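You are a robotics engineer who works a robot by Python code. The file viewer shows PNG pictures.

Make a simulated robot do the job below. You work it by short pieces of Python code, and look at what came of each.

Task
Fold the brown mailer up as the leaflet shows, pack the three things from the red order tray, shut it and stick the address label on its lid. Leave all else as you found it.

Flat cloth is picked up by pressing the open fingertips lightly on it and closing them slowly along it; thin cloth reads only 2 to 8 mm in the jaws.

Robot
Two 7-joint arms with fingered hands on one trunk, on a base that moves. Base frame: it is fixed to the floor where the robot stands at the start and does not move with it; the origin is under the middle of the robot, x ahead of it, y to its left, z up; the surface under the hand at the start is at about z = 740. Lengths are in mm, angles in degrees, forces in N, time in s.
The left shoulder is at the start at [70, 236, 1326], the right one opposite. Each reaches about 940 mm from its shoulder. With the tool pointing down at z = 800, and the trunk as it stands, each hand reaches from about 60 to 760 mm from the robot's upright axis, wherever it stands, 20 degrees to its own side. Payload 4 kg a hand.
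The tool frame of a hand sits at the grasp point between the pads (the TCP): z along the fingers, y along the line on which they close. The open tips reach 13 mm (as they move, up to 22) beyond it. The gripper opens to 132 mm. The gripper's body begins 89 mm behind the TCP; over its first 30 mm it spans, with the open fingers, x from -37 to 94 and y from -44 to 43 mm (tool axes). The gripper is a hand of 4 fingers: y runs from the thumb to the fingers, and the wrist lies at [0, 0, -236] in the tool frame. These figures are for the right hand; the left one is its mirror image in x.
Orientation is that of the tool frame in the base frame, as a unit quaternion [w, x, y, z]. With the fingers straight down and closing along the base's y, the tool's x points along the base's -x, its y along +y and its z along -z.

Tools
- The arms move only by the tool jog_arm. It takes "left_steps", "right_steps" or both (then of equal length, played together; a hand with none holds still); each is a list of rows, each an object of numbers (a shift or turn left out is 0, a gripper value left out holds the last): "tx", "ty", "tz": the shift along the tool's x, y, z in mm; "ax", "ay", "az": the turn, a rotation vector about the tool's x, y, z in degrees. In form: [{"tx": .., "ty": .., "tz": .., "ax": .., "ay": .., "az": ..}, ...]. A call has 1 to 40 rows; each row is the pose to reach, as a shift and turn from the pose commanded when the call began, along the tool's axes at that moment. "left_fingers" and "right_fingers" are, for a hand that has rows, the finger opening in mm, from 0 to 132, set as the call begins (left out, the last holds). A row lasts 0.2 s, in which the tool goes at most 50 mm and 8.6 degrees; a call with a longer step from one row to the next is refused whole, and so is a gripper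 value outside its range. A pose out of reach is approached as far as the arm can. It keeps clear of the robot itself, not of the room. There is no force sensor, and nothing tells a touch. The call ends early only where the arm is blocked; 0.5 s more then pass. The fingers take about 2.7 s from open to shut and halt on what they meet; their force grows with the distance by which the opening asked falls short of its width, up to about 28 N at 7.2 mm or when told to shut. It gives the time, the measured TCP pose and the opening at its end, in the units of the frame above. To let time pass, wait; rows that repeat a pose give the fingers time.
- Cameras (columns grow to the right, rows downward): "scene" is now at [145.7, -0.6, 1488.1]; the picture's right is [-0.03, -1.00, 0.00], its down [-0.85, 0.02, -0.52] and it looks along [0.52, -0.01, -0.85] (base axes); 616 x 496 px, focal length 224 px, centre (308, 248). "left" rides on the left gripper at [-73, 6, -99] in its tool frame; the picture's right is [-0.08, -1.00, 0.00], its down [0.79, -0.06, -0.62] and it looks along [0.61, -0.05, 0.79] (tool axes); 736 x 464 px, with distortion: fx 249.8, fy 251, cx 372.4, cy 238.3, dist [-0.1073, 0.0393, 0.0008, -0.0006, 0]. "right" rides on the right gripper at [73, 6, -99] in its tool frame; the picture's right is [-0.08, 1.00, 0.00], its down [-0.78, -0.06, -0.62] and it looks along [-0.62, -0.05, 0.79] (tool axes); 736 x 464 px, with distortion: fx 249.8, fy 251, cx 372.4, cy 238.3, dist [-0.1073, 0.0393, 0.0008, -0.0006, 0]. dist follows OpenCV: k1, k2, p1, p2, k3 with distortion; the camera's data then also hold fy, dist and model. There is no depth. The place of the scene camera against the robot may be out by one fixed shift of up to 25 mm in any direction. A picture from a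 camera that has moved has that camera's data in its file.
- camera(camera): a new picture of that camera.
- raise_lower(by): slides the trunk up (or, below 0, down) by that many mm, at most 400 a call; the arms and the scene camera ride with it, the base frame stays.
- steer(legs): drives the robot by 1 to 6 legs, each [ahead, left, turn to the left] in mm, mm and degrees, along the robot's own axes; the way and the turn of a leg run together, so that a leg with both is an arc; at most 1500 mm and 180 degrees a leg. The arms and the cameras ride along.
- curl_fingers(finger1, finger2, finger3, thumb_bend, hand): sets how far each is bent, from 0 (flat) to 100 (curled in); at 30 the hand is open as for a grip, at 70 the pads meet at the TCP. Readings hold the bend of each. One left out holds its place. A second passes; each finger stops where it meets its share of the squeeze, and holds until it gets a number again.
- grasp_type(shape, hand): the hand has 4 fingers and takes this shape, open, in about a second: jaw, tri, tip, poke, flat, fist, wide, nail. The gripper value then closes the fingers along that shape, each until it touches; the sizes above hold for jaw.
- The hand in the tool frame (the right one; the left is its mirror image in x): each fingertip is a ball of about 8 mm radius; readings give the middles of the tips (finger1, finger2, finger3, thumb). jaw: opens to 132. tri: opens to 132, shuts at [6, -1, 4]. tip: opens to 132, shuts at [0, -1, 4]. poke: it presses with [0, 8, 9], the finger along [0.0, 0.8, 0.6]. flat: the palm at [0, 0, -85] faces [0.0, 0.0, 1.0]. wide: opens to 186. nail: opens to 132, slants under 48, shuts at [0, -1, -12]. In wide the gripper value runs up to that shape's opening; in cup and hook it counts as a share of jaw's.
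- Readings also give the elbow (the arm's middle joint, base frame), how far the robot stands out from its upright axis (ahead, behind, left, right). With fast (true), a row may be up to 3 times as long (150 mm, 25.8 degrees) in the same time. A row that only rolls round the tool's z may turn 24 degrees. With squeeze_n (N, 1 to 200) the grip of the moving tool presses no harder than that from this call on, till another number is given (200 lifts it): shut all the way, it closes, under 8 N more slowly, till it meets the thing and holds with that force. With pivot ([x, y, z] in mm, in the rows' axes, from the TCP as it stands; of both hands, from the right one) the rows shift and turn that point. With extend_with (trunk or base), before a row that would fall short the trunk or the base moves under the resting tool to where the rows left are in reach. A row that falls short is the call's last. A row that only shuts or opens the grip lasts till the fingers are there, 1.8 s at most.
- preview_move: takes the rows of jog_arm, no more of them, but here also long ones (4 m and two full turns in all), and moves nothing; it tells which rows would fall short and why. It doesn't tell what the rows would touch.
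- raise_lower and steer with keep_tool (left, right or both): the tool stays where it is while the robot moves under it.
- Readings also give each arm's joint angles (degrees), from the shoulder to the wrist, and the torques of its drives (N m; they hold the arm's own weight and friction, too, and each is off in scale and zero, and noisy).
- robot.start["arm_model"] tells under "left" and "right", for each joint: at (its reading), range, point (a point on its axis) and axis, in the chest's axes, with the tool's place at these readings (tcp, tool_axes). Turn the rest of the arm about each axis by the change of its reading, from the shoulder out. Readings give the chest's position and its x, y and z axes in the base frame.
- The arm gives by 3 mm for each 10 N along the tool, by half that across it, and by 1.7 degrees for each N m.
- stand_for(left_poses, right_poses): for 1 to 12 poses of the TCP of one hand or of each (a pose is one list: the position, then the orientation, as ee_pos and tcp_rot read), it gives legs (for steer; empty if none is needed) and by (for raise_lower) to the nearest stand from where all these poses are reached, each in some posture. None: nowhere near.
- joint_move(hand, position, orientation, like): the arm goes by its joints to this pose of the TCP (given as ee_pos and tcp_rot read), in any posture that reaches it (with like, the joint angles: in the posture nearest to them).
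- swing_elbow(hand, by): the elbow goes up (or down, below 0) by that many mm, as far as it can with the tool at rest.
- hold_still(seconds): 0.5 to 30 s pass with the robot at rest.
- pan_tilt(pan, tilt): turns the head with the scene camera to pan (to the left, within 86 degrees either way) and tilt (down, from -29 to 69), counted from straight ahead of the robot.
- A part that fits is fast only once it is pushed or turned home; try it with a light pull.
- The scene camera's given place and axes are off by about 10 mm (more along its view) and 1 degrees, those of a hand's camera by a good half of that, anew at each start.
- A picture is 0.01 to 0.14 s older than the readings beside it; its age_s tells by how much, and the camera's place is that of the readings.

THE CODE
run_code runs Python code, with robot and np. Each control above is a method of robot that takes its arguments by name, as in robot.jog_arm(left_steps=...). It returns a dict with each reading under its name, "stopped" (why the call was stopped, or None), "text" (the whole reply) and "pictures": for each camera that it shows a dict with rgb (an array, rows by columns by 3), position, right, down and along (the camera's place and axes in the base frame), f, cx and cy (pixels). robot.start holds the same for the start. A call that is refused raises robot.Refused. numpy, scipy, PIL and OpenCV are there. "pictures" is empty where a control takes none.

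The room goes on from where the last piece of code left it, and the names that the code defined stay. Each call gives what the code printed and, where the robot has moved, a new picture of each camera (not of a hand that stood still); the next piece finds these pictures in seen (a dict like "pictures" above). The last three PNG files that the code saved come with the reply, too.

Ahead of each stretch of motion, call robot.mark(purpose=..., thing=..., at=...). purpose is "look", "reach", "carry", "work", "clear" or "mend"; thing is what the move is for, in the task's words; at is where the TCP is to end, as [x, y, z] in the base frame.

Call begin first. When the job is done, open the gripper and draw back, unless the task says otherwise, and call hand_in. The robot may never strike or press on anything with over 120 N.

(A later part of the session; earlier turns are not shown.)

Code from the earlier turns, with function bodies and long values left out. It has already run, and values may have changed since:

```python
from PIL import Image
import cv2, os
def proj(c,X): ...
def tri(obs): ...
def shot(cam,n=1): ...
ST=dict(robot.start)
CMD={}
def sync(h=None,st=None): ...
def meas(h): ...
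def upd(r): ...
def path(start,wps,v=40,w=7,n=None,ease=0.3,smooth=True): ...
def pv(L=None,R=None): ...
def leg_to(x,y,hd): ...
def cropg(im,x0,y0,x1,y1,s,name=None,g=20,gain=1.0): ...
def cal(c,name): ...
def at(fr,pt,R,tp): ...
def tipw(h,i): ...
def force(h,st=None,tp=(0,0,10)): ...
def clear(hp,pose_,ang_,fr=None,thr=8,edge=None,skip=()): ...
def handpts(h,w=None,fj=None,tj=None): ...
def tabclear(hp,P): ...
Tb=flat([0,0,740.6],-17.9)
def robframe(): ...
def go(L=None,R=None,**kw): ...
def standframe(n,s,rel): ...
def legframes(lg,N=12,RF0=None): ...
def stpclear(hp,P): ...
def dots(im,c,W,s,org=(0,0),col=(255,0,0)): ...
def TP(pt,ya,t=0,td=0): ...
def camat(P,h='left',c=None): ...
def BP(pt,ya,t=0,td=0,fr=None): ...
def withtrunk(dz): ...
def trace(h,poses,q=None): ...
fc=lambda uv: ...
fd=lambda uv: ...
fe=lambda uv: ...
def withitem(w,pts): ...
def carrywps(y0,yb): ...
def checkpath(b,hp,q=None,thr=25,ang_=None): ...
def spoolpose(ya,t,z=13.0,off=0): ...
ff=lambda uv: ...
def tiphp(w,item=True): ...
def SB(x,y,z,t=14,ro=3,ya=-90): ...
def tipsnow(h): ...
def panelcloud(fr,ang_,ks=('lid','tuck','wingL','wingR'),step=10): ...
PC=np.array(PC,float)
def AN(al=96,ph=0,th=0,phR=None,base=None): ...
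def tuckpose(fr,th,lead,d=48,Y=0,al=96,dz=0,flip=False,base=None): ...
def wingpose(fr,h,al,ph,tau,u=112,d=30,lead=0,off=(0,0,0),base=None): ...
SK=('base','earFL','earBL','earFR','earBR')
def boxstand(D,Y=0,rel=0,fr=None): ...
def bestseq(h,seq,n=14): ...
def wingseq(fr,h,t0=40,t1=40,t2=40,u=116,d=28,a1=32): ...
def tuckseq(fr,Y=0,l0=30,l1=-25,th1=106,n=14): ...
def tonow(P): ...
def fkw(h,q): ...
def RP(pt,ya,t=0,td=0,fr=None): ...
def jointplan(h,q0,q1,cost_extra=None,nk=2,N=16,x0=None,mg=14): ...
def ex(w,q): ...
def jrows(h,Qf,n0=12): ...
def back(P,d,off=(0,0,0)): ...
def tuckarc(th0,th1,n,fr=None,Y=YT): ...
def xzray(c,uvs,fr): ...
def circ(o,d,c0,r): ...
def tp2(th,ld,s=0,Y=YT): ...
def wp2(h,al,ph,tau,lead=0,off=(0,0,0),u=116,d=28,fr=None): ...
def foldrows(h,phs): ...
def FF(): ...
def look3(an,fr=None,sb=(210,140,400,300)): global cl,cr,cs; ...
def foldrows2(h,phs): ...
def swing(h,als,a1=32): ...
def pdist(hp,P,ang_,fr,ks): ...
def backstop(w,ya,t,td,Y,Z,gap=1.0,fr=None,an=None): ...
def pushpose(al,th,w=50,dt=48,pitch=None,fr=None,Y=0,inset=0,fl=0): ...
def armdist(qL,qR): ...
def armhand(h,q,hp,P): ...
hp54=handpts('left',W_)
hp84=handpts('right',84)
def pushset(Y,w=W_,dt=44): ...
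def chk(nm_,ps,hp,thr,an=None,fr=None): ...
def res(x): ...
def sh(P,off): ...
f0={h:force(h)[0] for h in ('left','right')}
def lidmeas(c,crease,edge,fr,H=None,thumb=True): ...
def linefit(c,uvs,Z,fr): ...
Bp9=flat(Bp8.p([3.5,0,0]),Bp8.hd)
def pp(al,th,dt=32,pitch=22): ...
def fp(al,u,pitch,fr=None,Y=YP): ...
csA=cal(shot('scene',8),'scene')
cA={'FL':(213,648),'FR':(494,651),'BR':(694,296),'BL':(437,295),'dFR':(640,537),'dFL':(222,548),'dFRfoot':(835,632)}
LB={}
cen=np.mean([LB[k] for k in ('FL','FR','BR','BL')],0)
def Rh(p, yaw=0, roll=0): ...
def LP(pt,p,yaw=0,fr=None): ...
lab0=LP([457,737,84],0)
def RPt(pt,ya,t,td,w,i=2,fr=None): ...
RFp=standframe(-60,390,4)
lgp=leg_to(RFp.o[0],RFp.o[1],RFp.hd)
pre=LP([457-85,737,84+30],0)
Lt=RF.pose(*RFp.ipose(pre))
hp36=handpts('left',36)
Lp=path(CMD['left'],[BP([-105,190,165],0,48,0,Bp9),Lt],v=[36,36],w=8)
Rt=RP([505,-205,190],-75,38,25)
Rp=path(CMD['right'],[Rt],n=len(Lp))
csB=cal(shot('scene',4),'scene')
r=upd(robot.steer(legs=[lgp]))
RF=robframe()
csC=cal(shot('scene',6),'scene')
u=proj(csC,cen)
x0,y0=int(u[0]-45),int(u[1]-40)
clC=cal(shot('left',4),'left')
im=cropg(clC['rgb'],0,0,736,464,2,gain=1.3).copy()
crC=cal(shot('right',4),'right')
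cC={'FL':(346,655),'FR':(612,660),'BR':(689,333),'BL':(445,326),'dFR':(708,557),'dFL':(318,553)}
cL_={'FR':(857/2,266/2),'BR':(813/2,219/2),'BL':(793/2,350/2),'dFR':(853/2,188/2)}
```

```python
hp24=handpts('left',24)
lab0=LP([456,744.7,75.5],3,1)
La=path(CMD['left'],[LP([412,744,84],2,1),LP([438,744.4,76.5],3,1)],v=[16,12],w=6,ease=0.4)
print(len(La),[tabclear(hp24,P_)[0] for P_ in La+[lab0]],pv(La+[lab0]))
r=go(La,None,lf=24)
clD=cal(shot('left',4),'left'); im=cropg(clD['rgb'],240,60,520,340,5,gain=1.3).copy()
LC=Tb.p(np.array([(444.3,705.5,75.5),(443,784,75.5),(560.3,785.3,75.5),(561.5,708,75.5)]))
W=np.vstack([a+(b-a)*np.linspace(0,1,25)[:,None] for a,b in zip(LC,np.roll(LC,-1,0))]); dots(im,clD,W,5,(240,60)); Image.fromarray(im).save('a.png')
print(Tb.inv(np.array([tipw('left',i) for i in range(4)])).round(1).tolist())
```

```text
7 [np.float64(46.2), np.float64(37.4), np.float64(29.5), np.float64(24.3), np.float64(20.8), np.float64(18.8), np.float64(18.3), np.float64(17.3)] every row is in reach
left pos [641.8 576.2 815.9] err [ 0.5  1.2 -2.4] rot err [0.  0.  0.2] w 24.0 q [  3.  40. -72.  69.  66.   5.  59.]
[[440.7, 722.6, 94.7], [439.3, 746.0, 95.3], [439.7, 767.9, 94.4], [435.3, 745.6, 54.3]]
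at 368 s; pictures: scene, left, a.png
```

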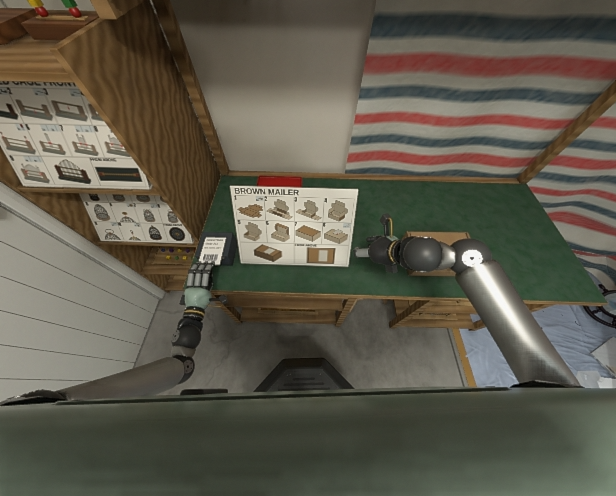

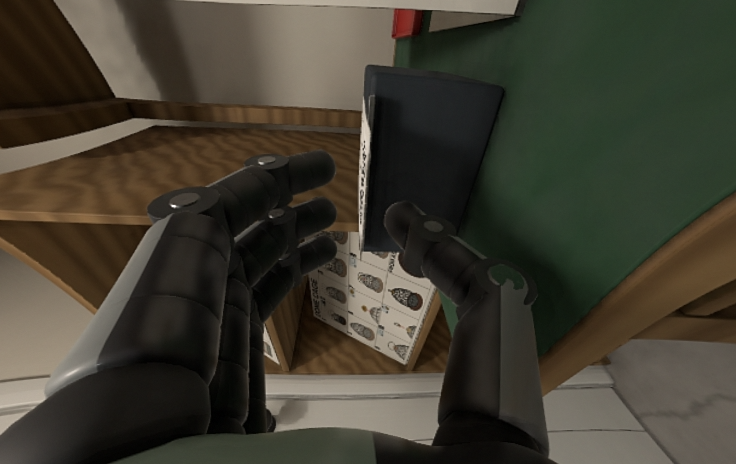

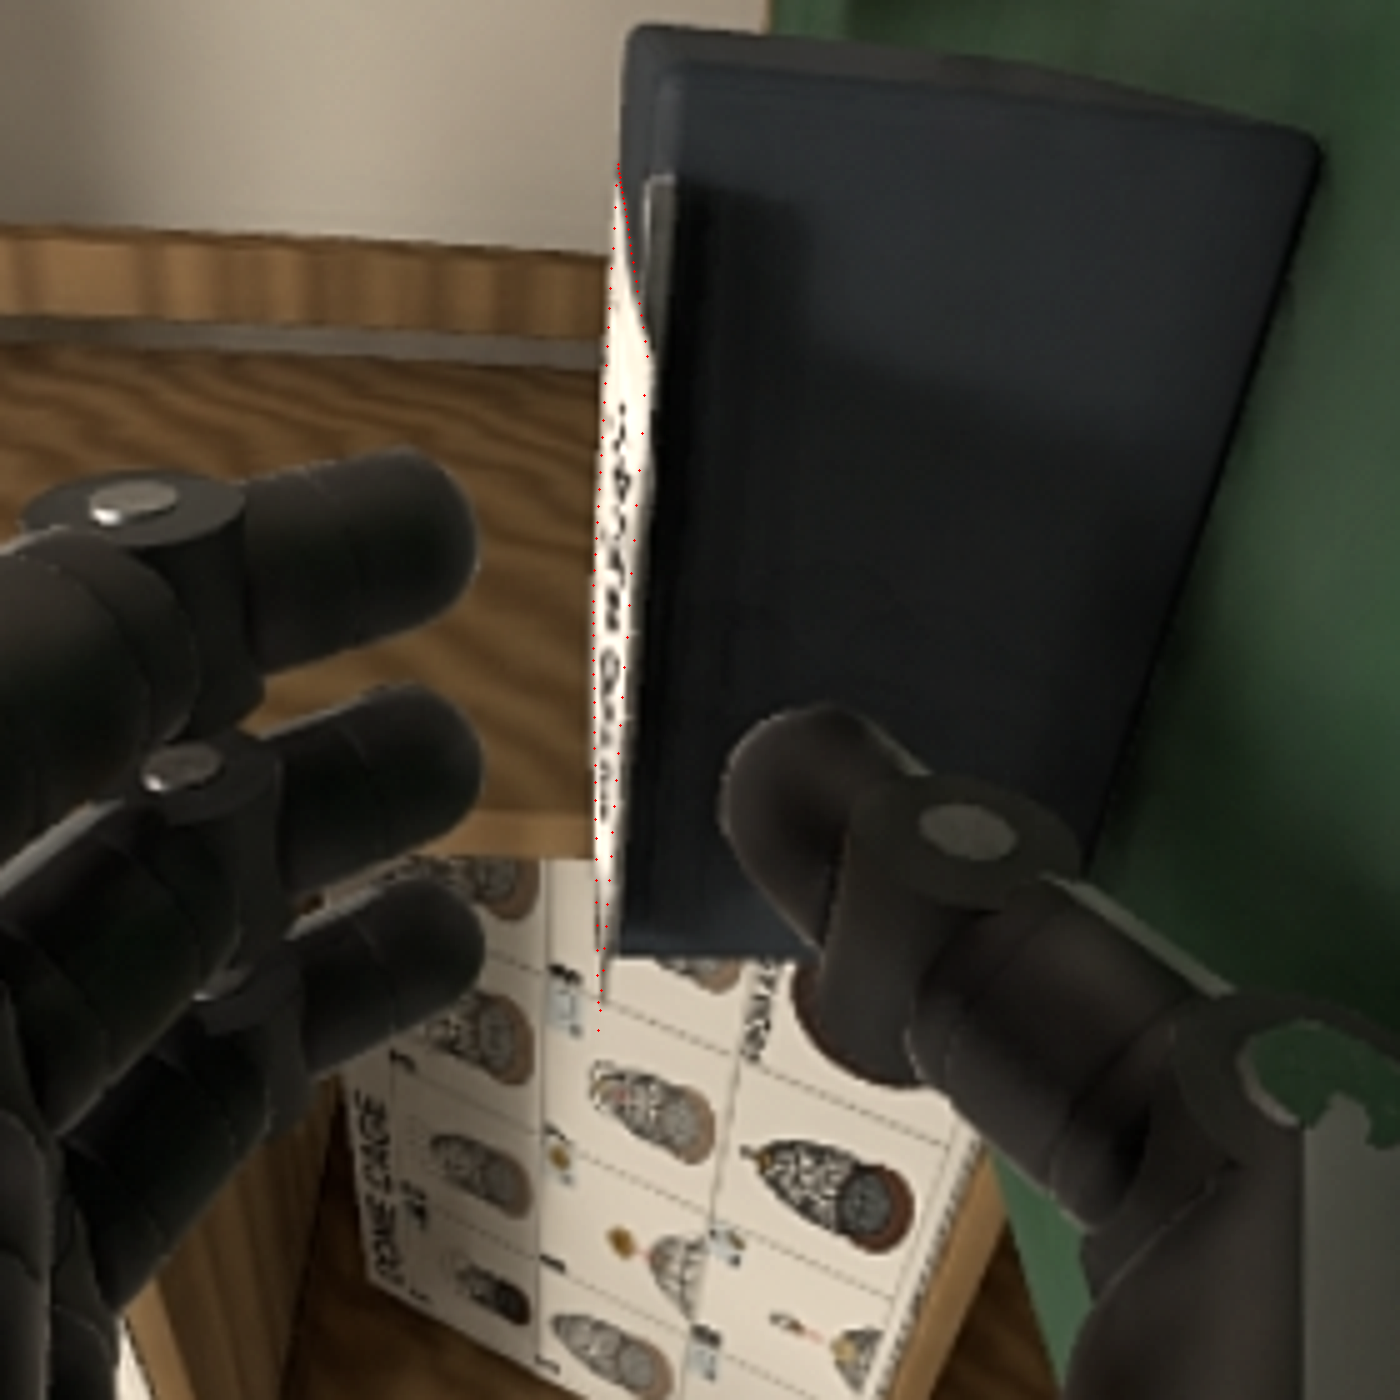

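```python
lab0=LP([457,744,76.2],3,1)
r=go(path(CMD['left'],[lab0],n=3),None)
f0['left']=force('left')[0]
r=go([lab0]*3,None,lf=0,squeeze_n=10); print(ST['left_fingertips'],Tb.R.T@(force('left')[0]-f0['left']))
clE=cal(shot('left',4),'left'); im=cropg(clE['rgb'],240,60,520,340,5,gain=1.3).copy(); dots(im,clE,W,5,(240,60)); Image.fromarray(im).save('a.png')
csE=cal(shot('scene',6),'scene'); cropg(csE['rgb'],169,210,259,290,12,name='b.png',gain=1.1);
```

```text
left pos [659.8 570.4 817.5] err [ 0.5  1.6 -0.5] rot err [0.  0.  0.2] w 24.0 q [  5.  39. -71.  68.  64.   5.  59.]
left pos [659.9 570.4 817.5] err [ 0.6  1.6 -0.5] rot err [0.  0.  0.2] w 0.0 q [  5.  39. -71.  68.  64.   5.  59.]
[[-23.3, 6.1, 5.0], [-0.4, 6.9, 4.9], [23.0, 6.3, 5.0], [0.0, -8.1, 3.3]] [ 1.3  0.6 -0.2]
at 371 s; pictures: scene, left, a.png, b.png
```

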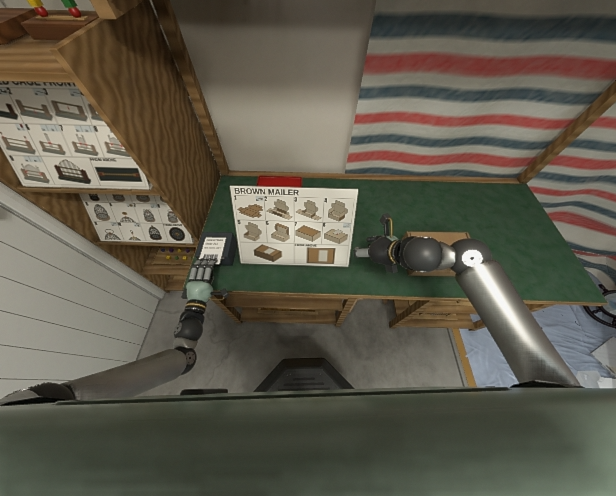

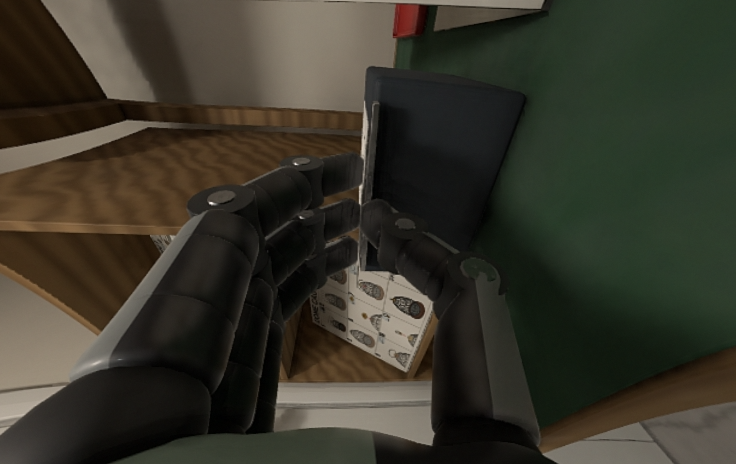

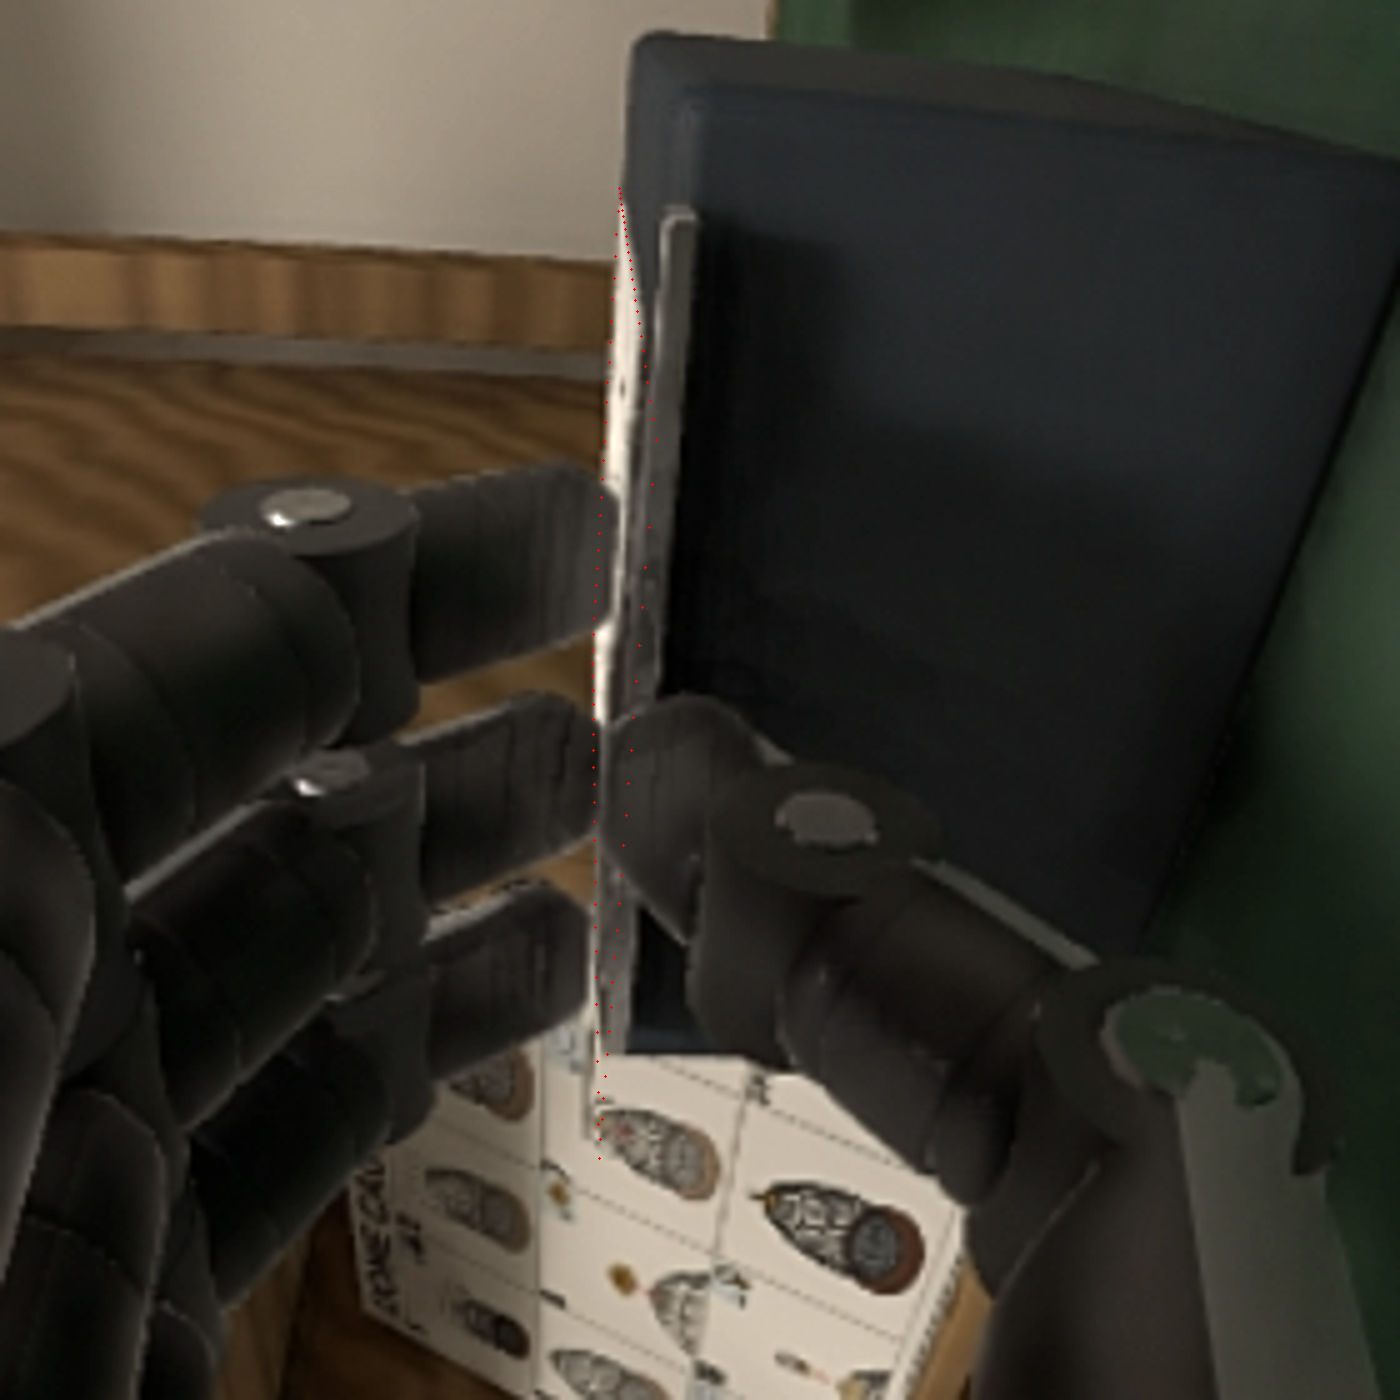

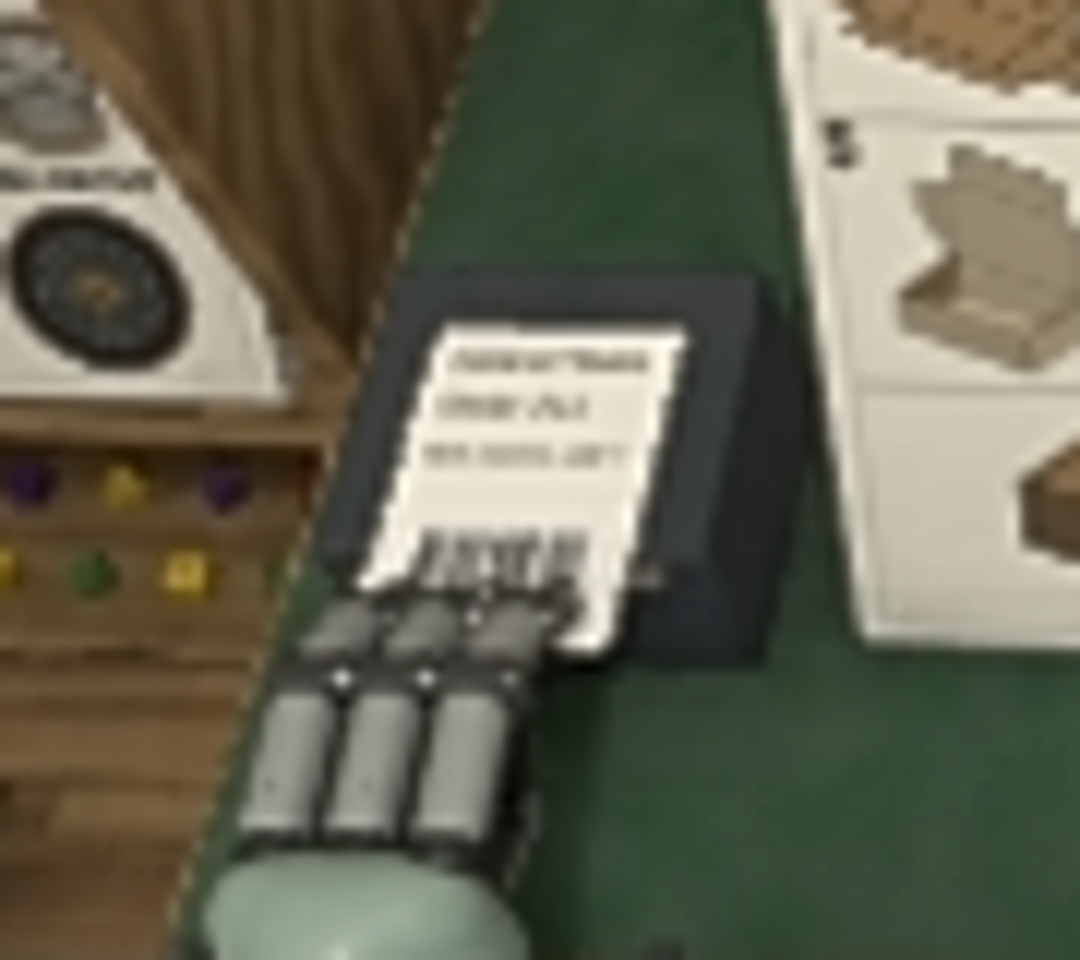

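```python
pm,Rm=meas('left'); LT=(LC-pm)@Rm; print(LT.round(1))
robot.mark(purpose='carry',thing='address label',at=[float(x) for x in Bp9.p([-36,-20,104])])
Lq=path(CMD['left'],[LP([455,744,84],2,1),LP([440,744,108],0,1)],v=[5,9],w=4,ease=0.2); print(len(Lq))
r=go(Lq); print(ST['left_fingertips'],Tb.R.T@(force('left')[0]-f0['left']))
clE=cal(shot('left',4),'left'); im=cropg(clE['rgb'],240,60,520,340,5,gain=1.3).copy(); dots(im,clE,W,5,(240,60)); Image.fromarray(im).save('a.png')
csE=cal(shot('scene',6),'scene'); cropg(csE['rgb'],169,210,259,290,12,name='b.png',gain=1.1);
```

```text
[[-39.9  -1.9  -9.1]
 [ 38.6  -1.9  -8.7]
 [ 37.4   4.3 108.4]
 [-39.9   4.3 108. ]]
6
left pos [643.8 576.2 848.5] err [ 0.7  2.1 -1.1] rot err [-0.   0.2  0.2] w 0.0 q [  3.  42. -71.  75.  68.   5.  56.]
[[-22.8, 1.1, 3.5], [-0.4, 7.6, 5.1], [22.9, 0.9, 3.6], [0.5, -5.8, 3.6]] [-1.  -0.  -0.3]
at 372 s; pictures: scene, left, a.png, b.png
```

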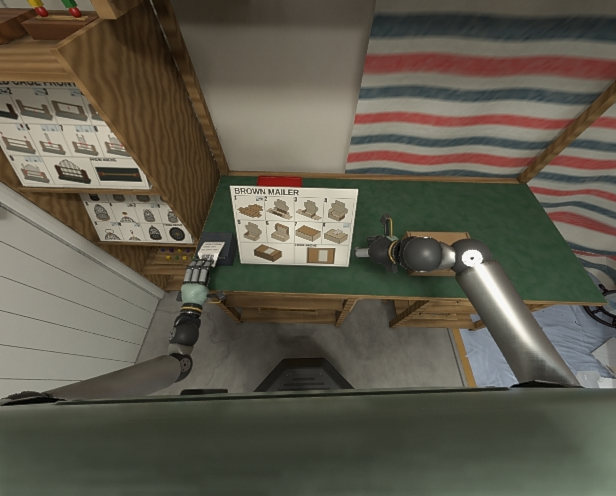

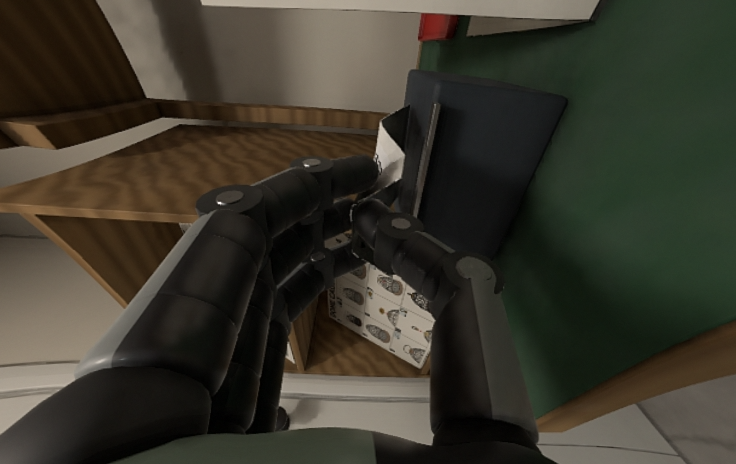

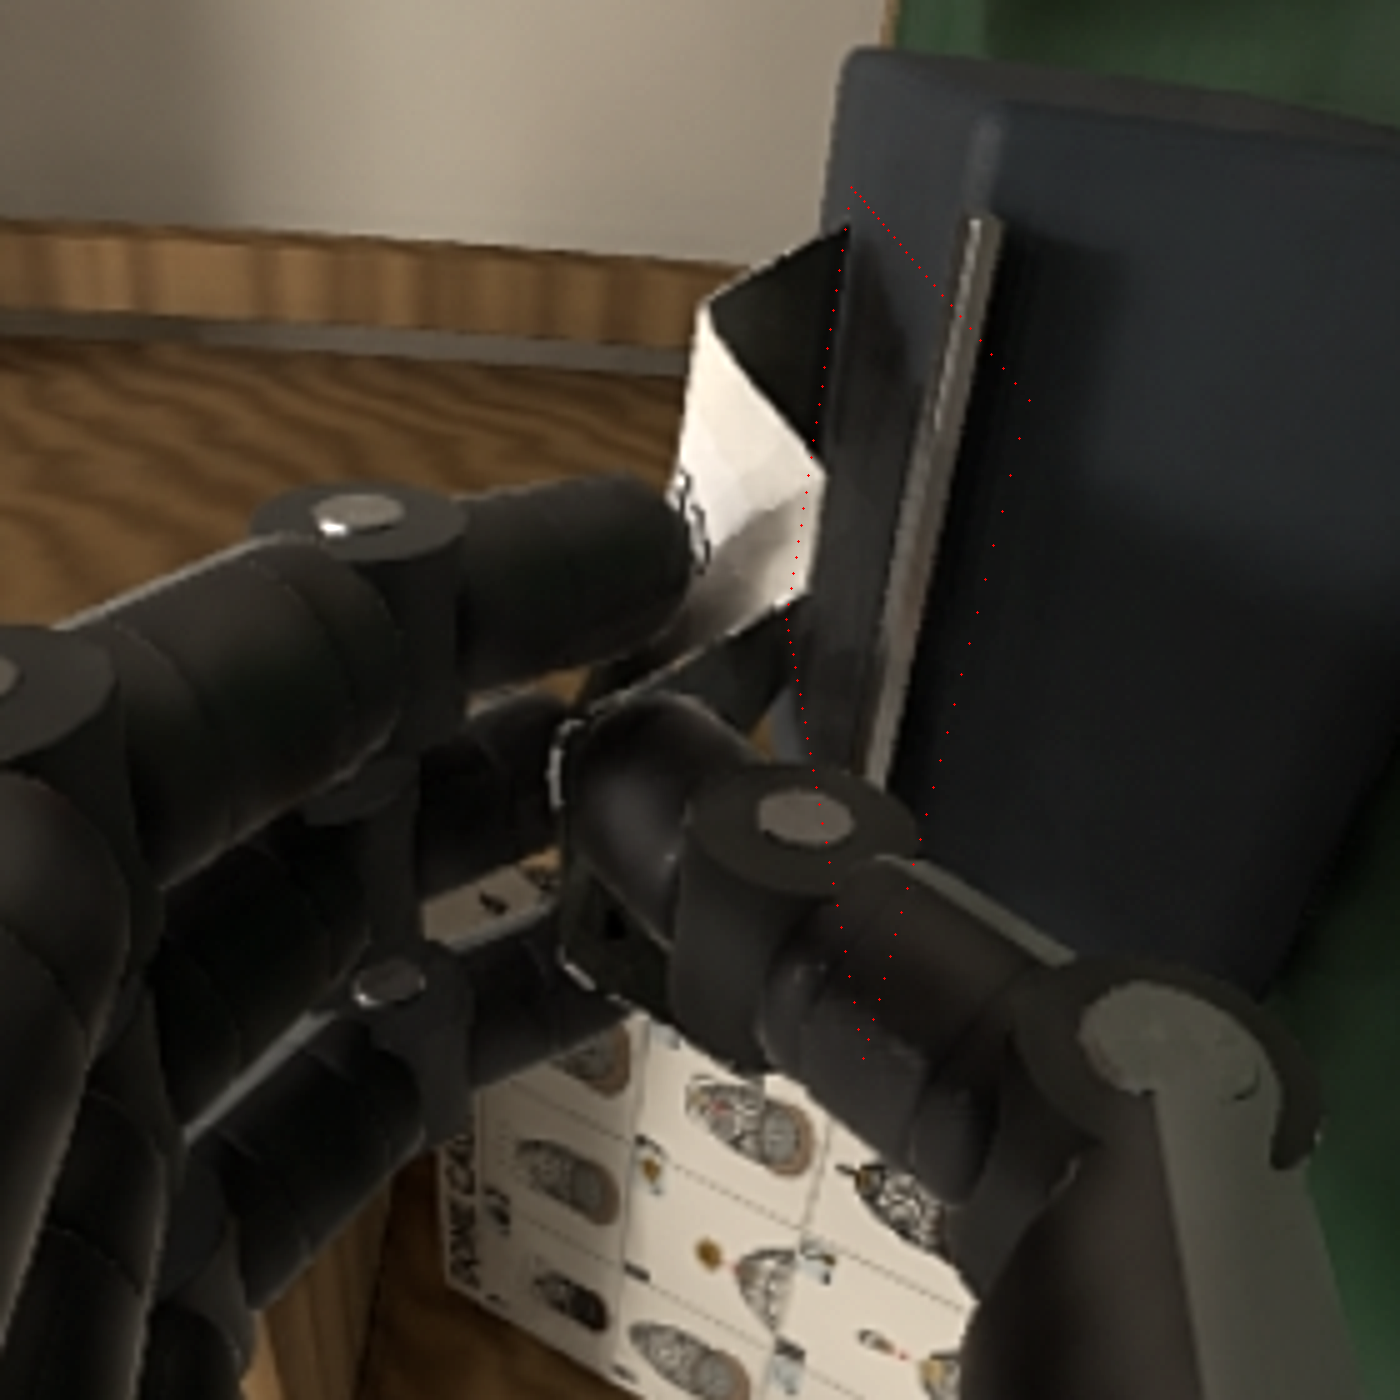

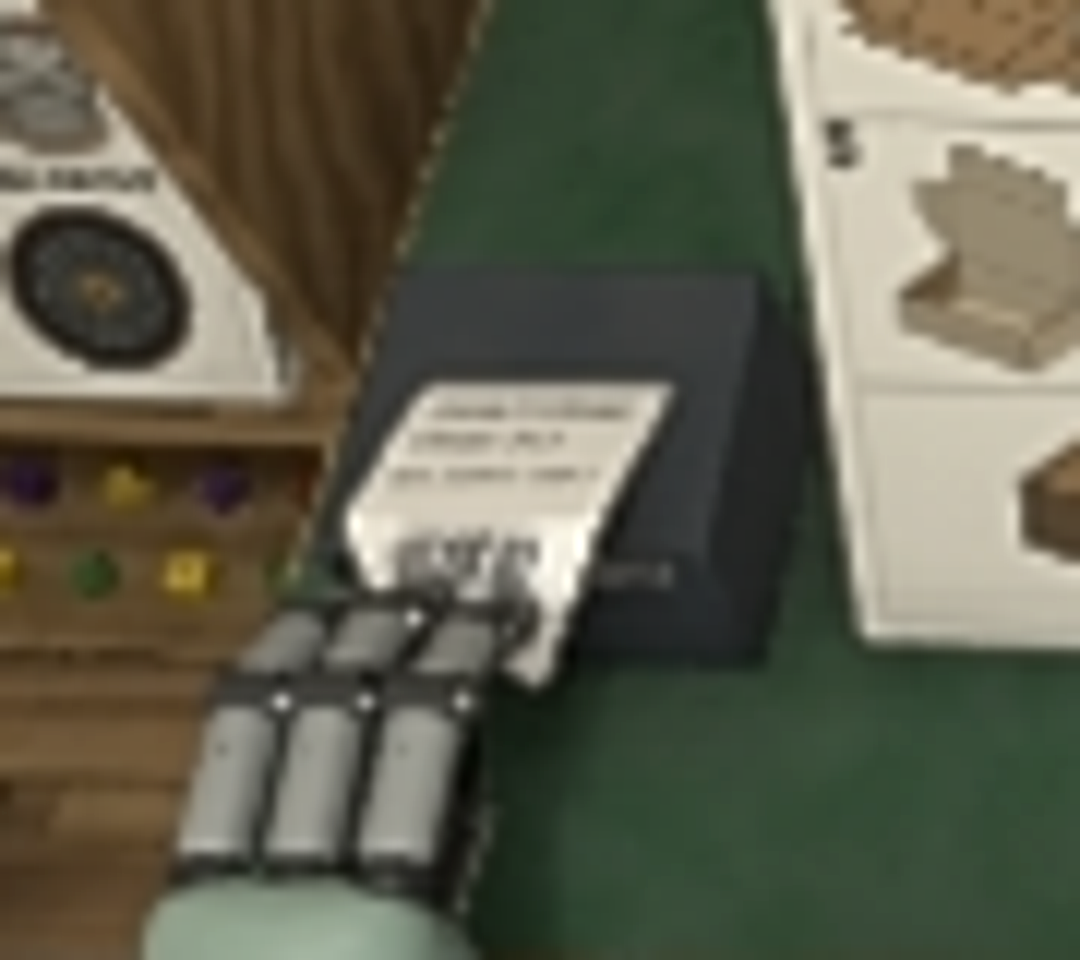

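```python
print(ST['left_bend'])
r=upd(robot.curl_fingers(finger1=69,finger3=69,hand='left')); print(ST['left_bend'],ST['left_fingertips'],ST['left_gripper_width'])
clE=cal(shot('left',4),'left'); im=cropg(clE['rgb'],240,60,520,340,5,gain=1.6).copy(); Image.fromarray(im).save('a.png')
csE=cal(shot('scene',6),'scene'); cropg(csE['rgb'],169,210,259,290,12,name='b.png',gain=1.1);
```

```text
[73.0, 70.0, 73.0, 70.0]
[69.0, 70.0, 69.0, 70.0] [[-22.9, 9.2, 4.4], [-0.4, 7.6, 5.1], [22.6, 9.5, 5.0], [0.1, -4.8, 3.3]] 12.1
at 373 s; pictures: scene, left, a.png, b.png
```

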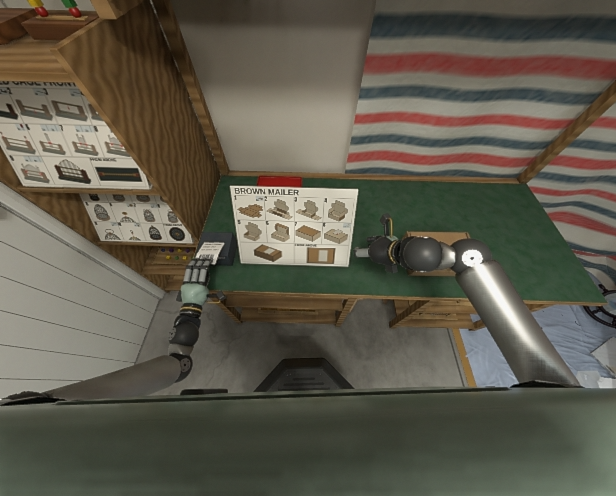

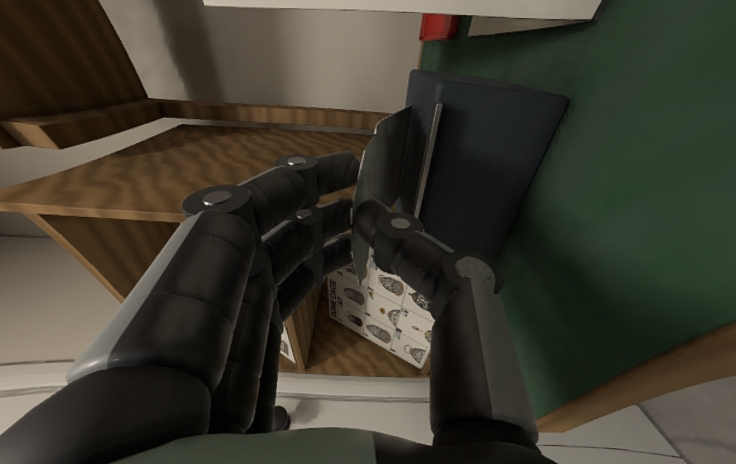

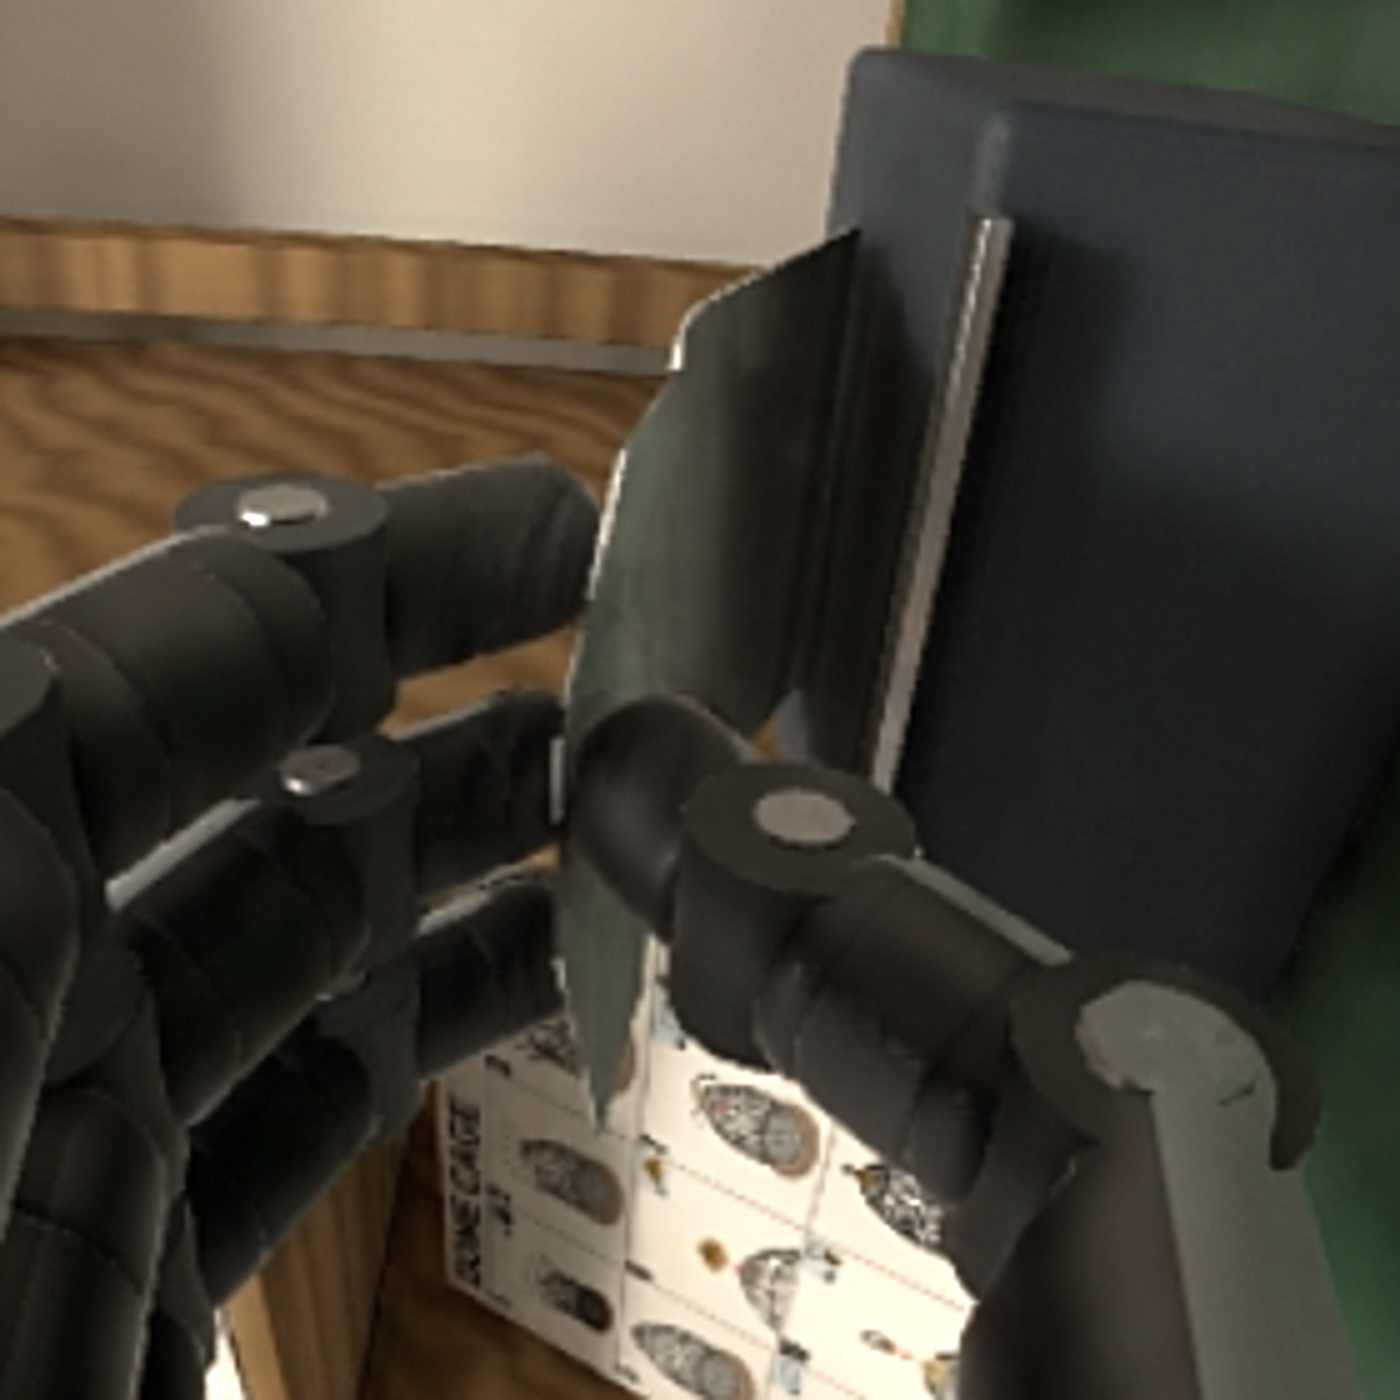

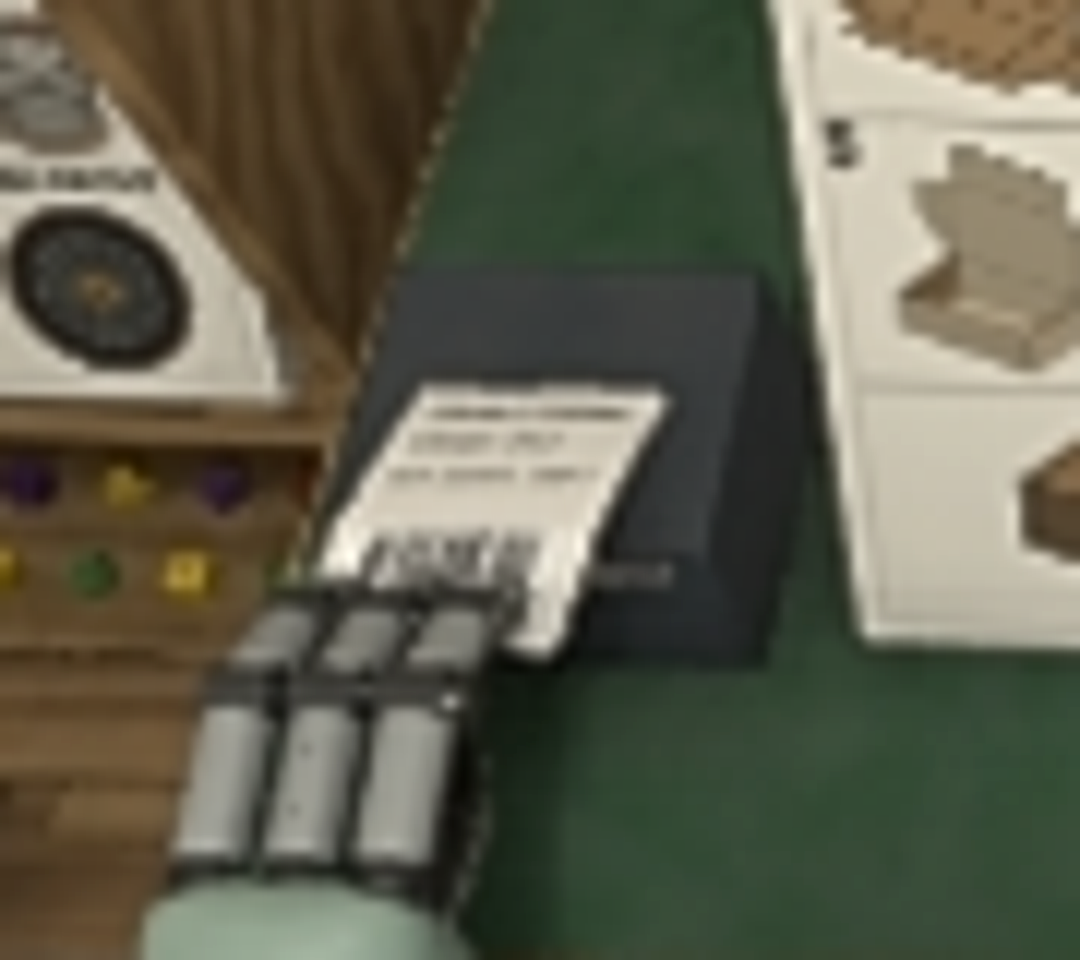

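```python
Lt=RF.pose(*RF.ipose(at(RF,[432,60,740.6+195],Rh(6,-4),PC)))
Lq=path(CMD['left'],[LP([425,742,150],0,1),LP([392,660,190],3,0),Lt],v=[14,24,30],w=4,ease=0.3); print(len(Lq),pv(Lq),[Tb.inv(p_[0]).round(0).tolist() for p_ in Lq[:8]])
r=go(Lq[:6]); print(ST['left_fingertips'],ST['left_bend'])
clE=cal(shot('left',3),'left'); im=cropg(clE['rgb'],240,60,620,400,4,gain=1.6).copy(); Image.fromarray(im).save('a.png')
csE=cal(shot('scene',6),'scene'); cropg(csE['rgb'],159,210,259,300,12,name='b.png',gain=1.1);
```

```text
16 every row is in reach [[434.0, 745.0, 118.0], [431.0, 745.0, 128.0], [427.0, 744.0, 138.0], [422.0, 742.0, 149.0], [415.0, 737.0, 159.0], [407.0, 721.0, 171.0], [399.0, 698.0, 182.0], [391.0, 673.0, 189.0]]
left pos [610.2 561.4 910.2] err [ 1.   0.5 -1.5] rot err [-0.1 -0.   0.1] w 12.2 q [ -1.  51. -72.  96.  70.  -0.  46.]
[[-23.1, 9.1, 6.4], [-0.4, 7.6, 5.1], [22.5, 9.4, 6.3], [0.1, -4.8, 3.3]] [69.0, 70.0, 69.0, 70.0]
at 375 s; pictures: scene, left, a.png, b.png
```

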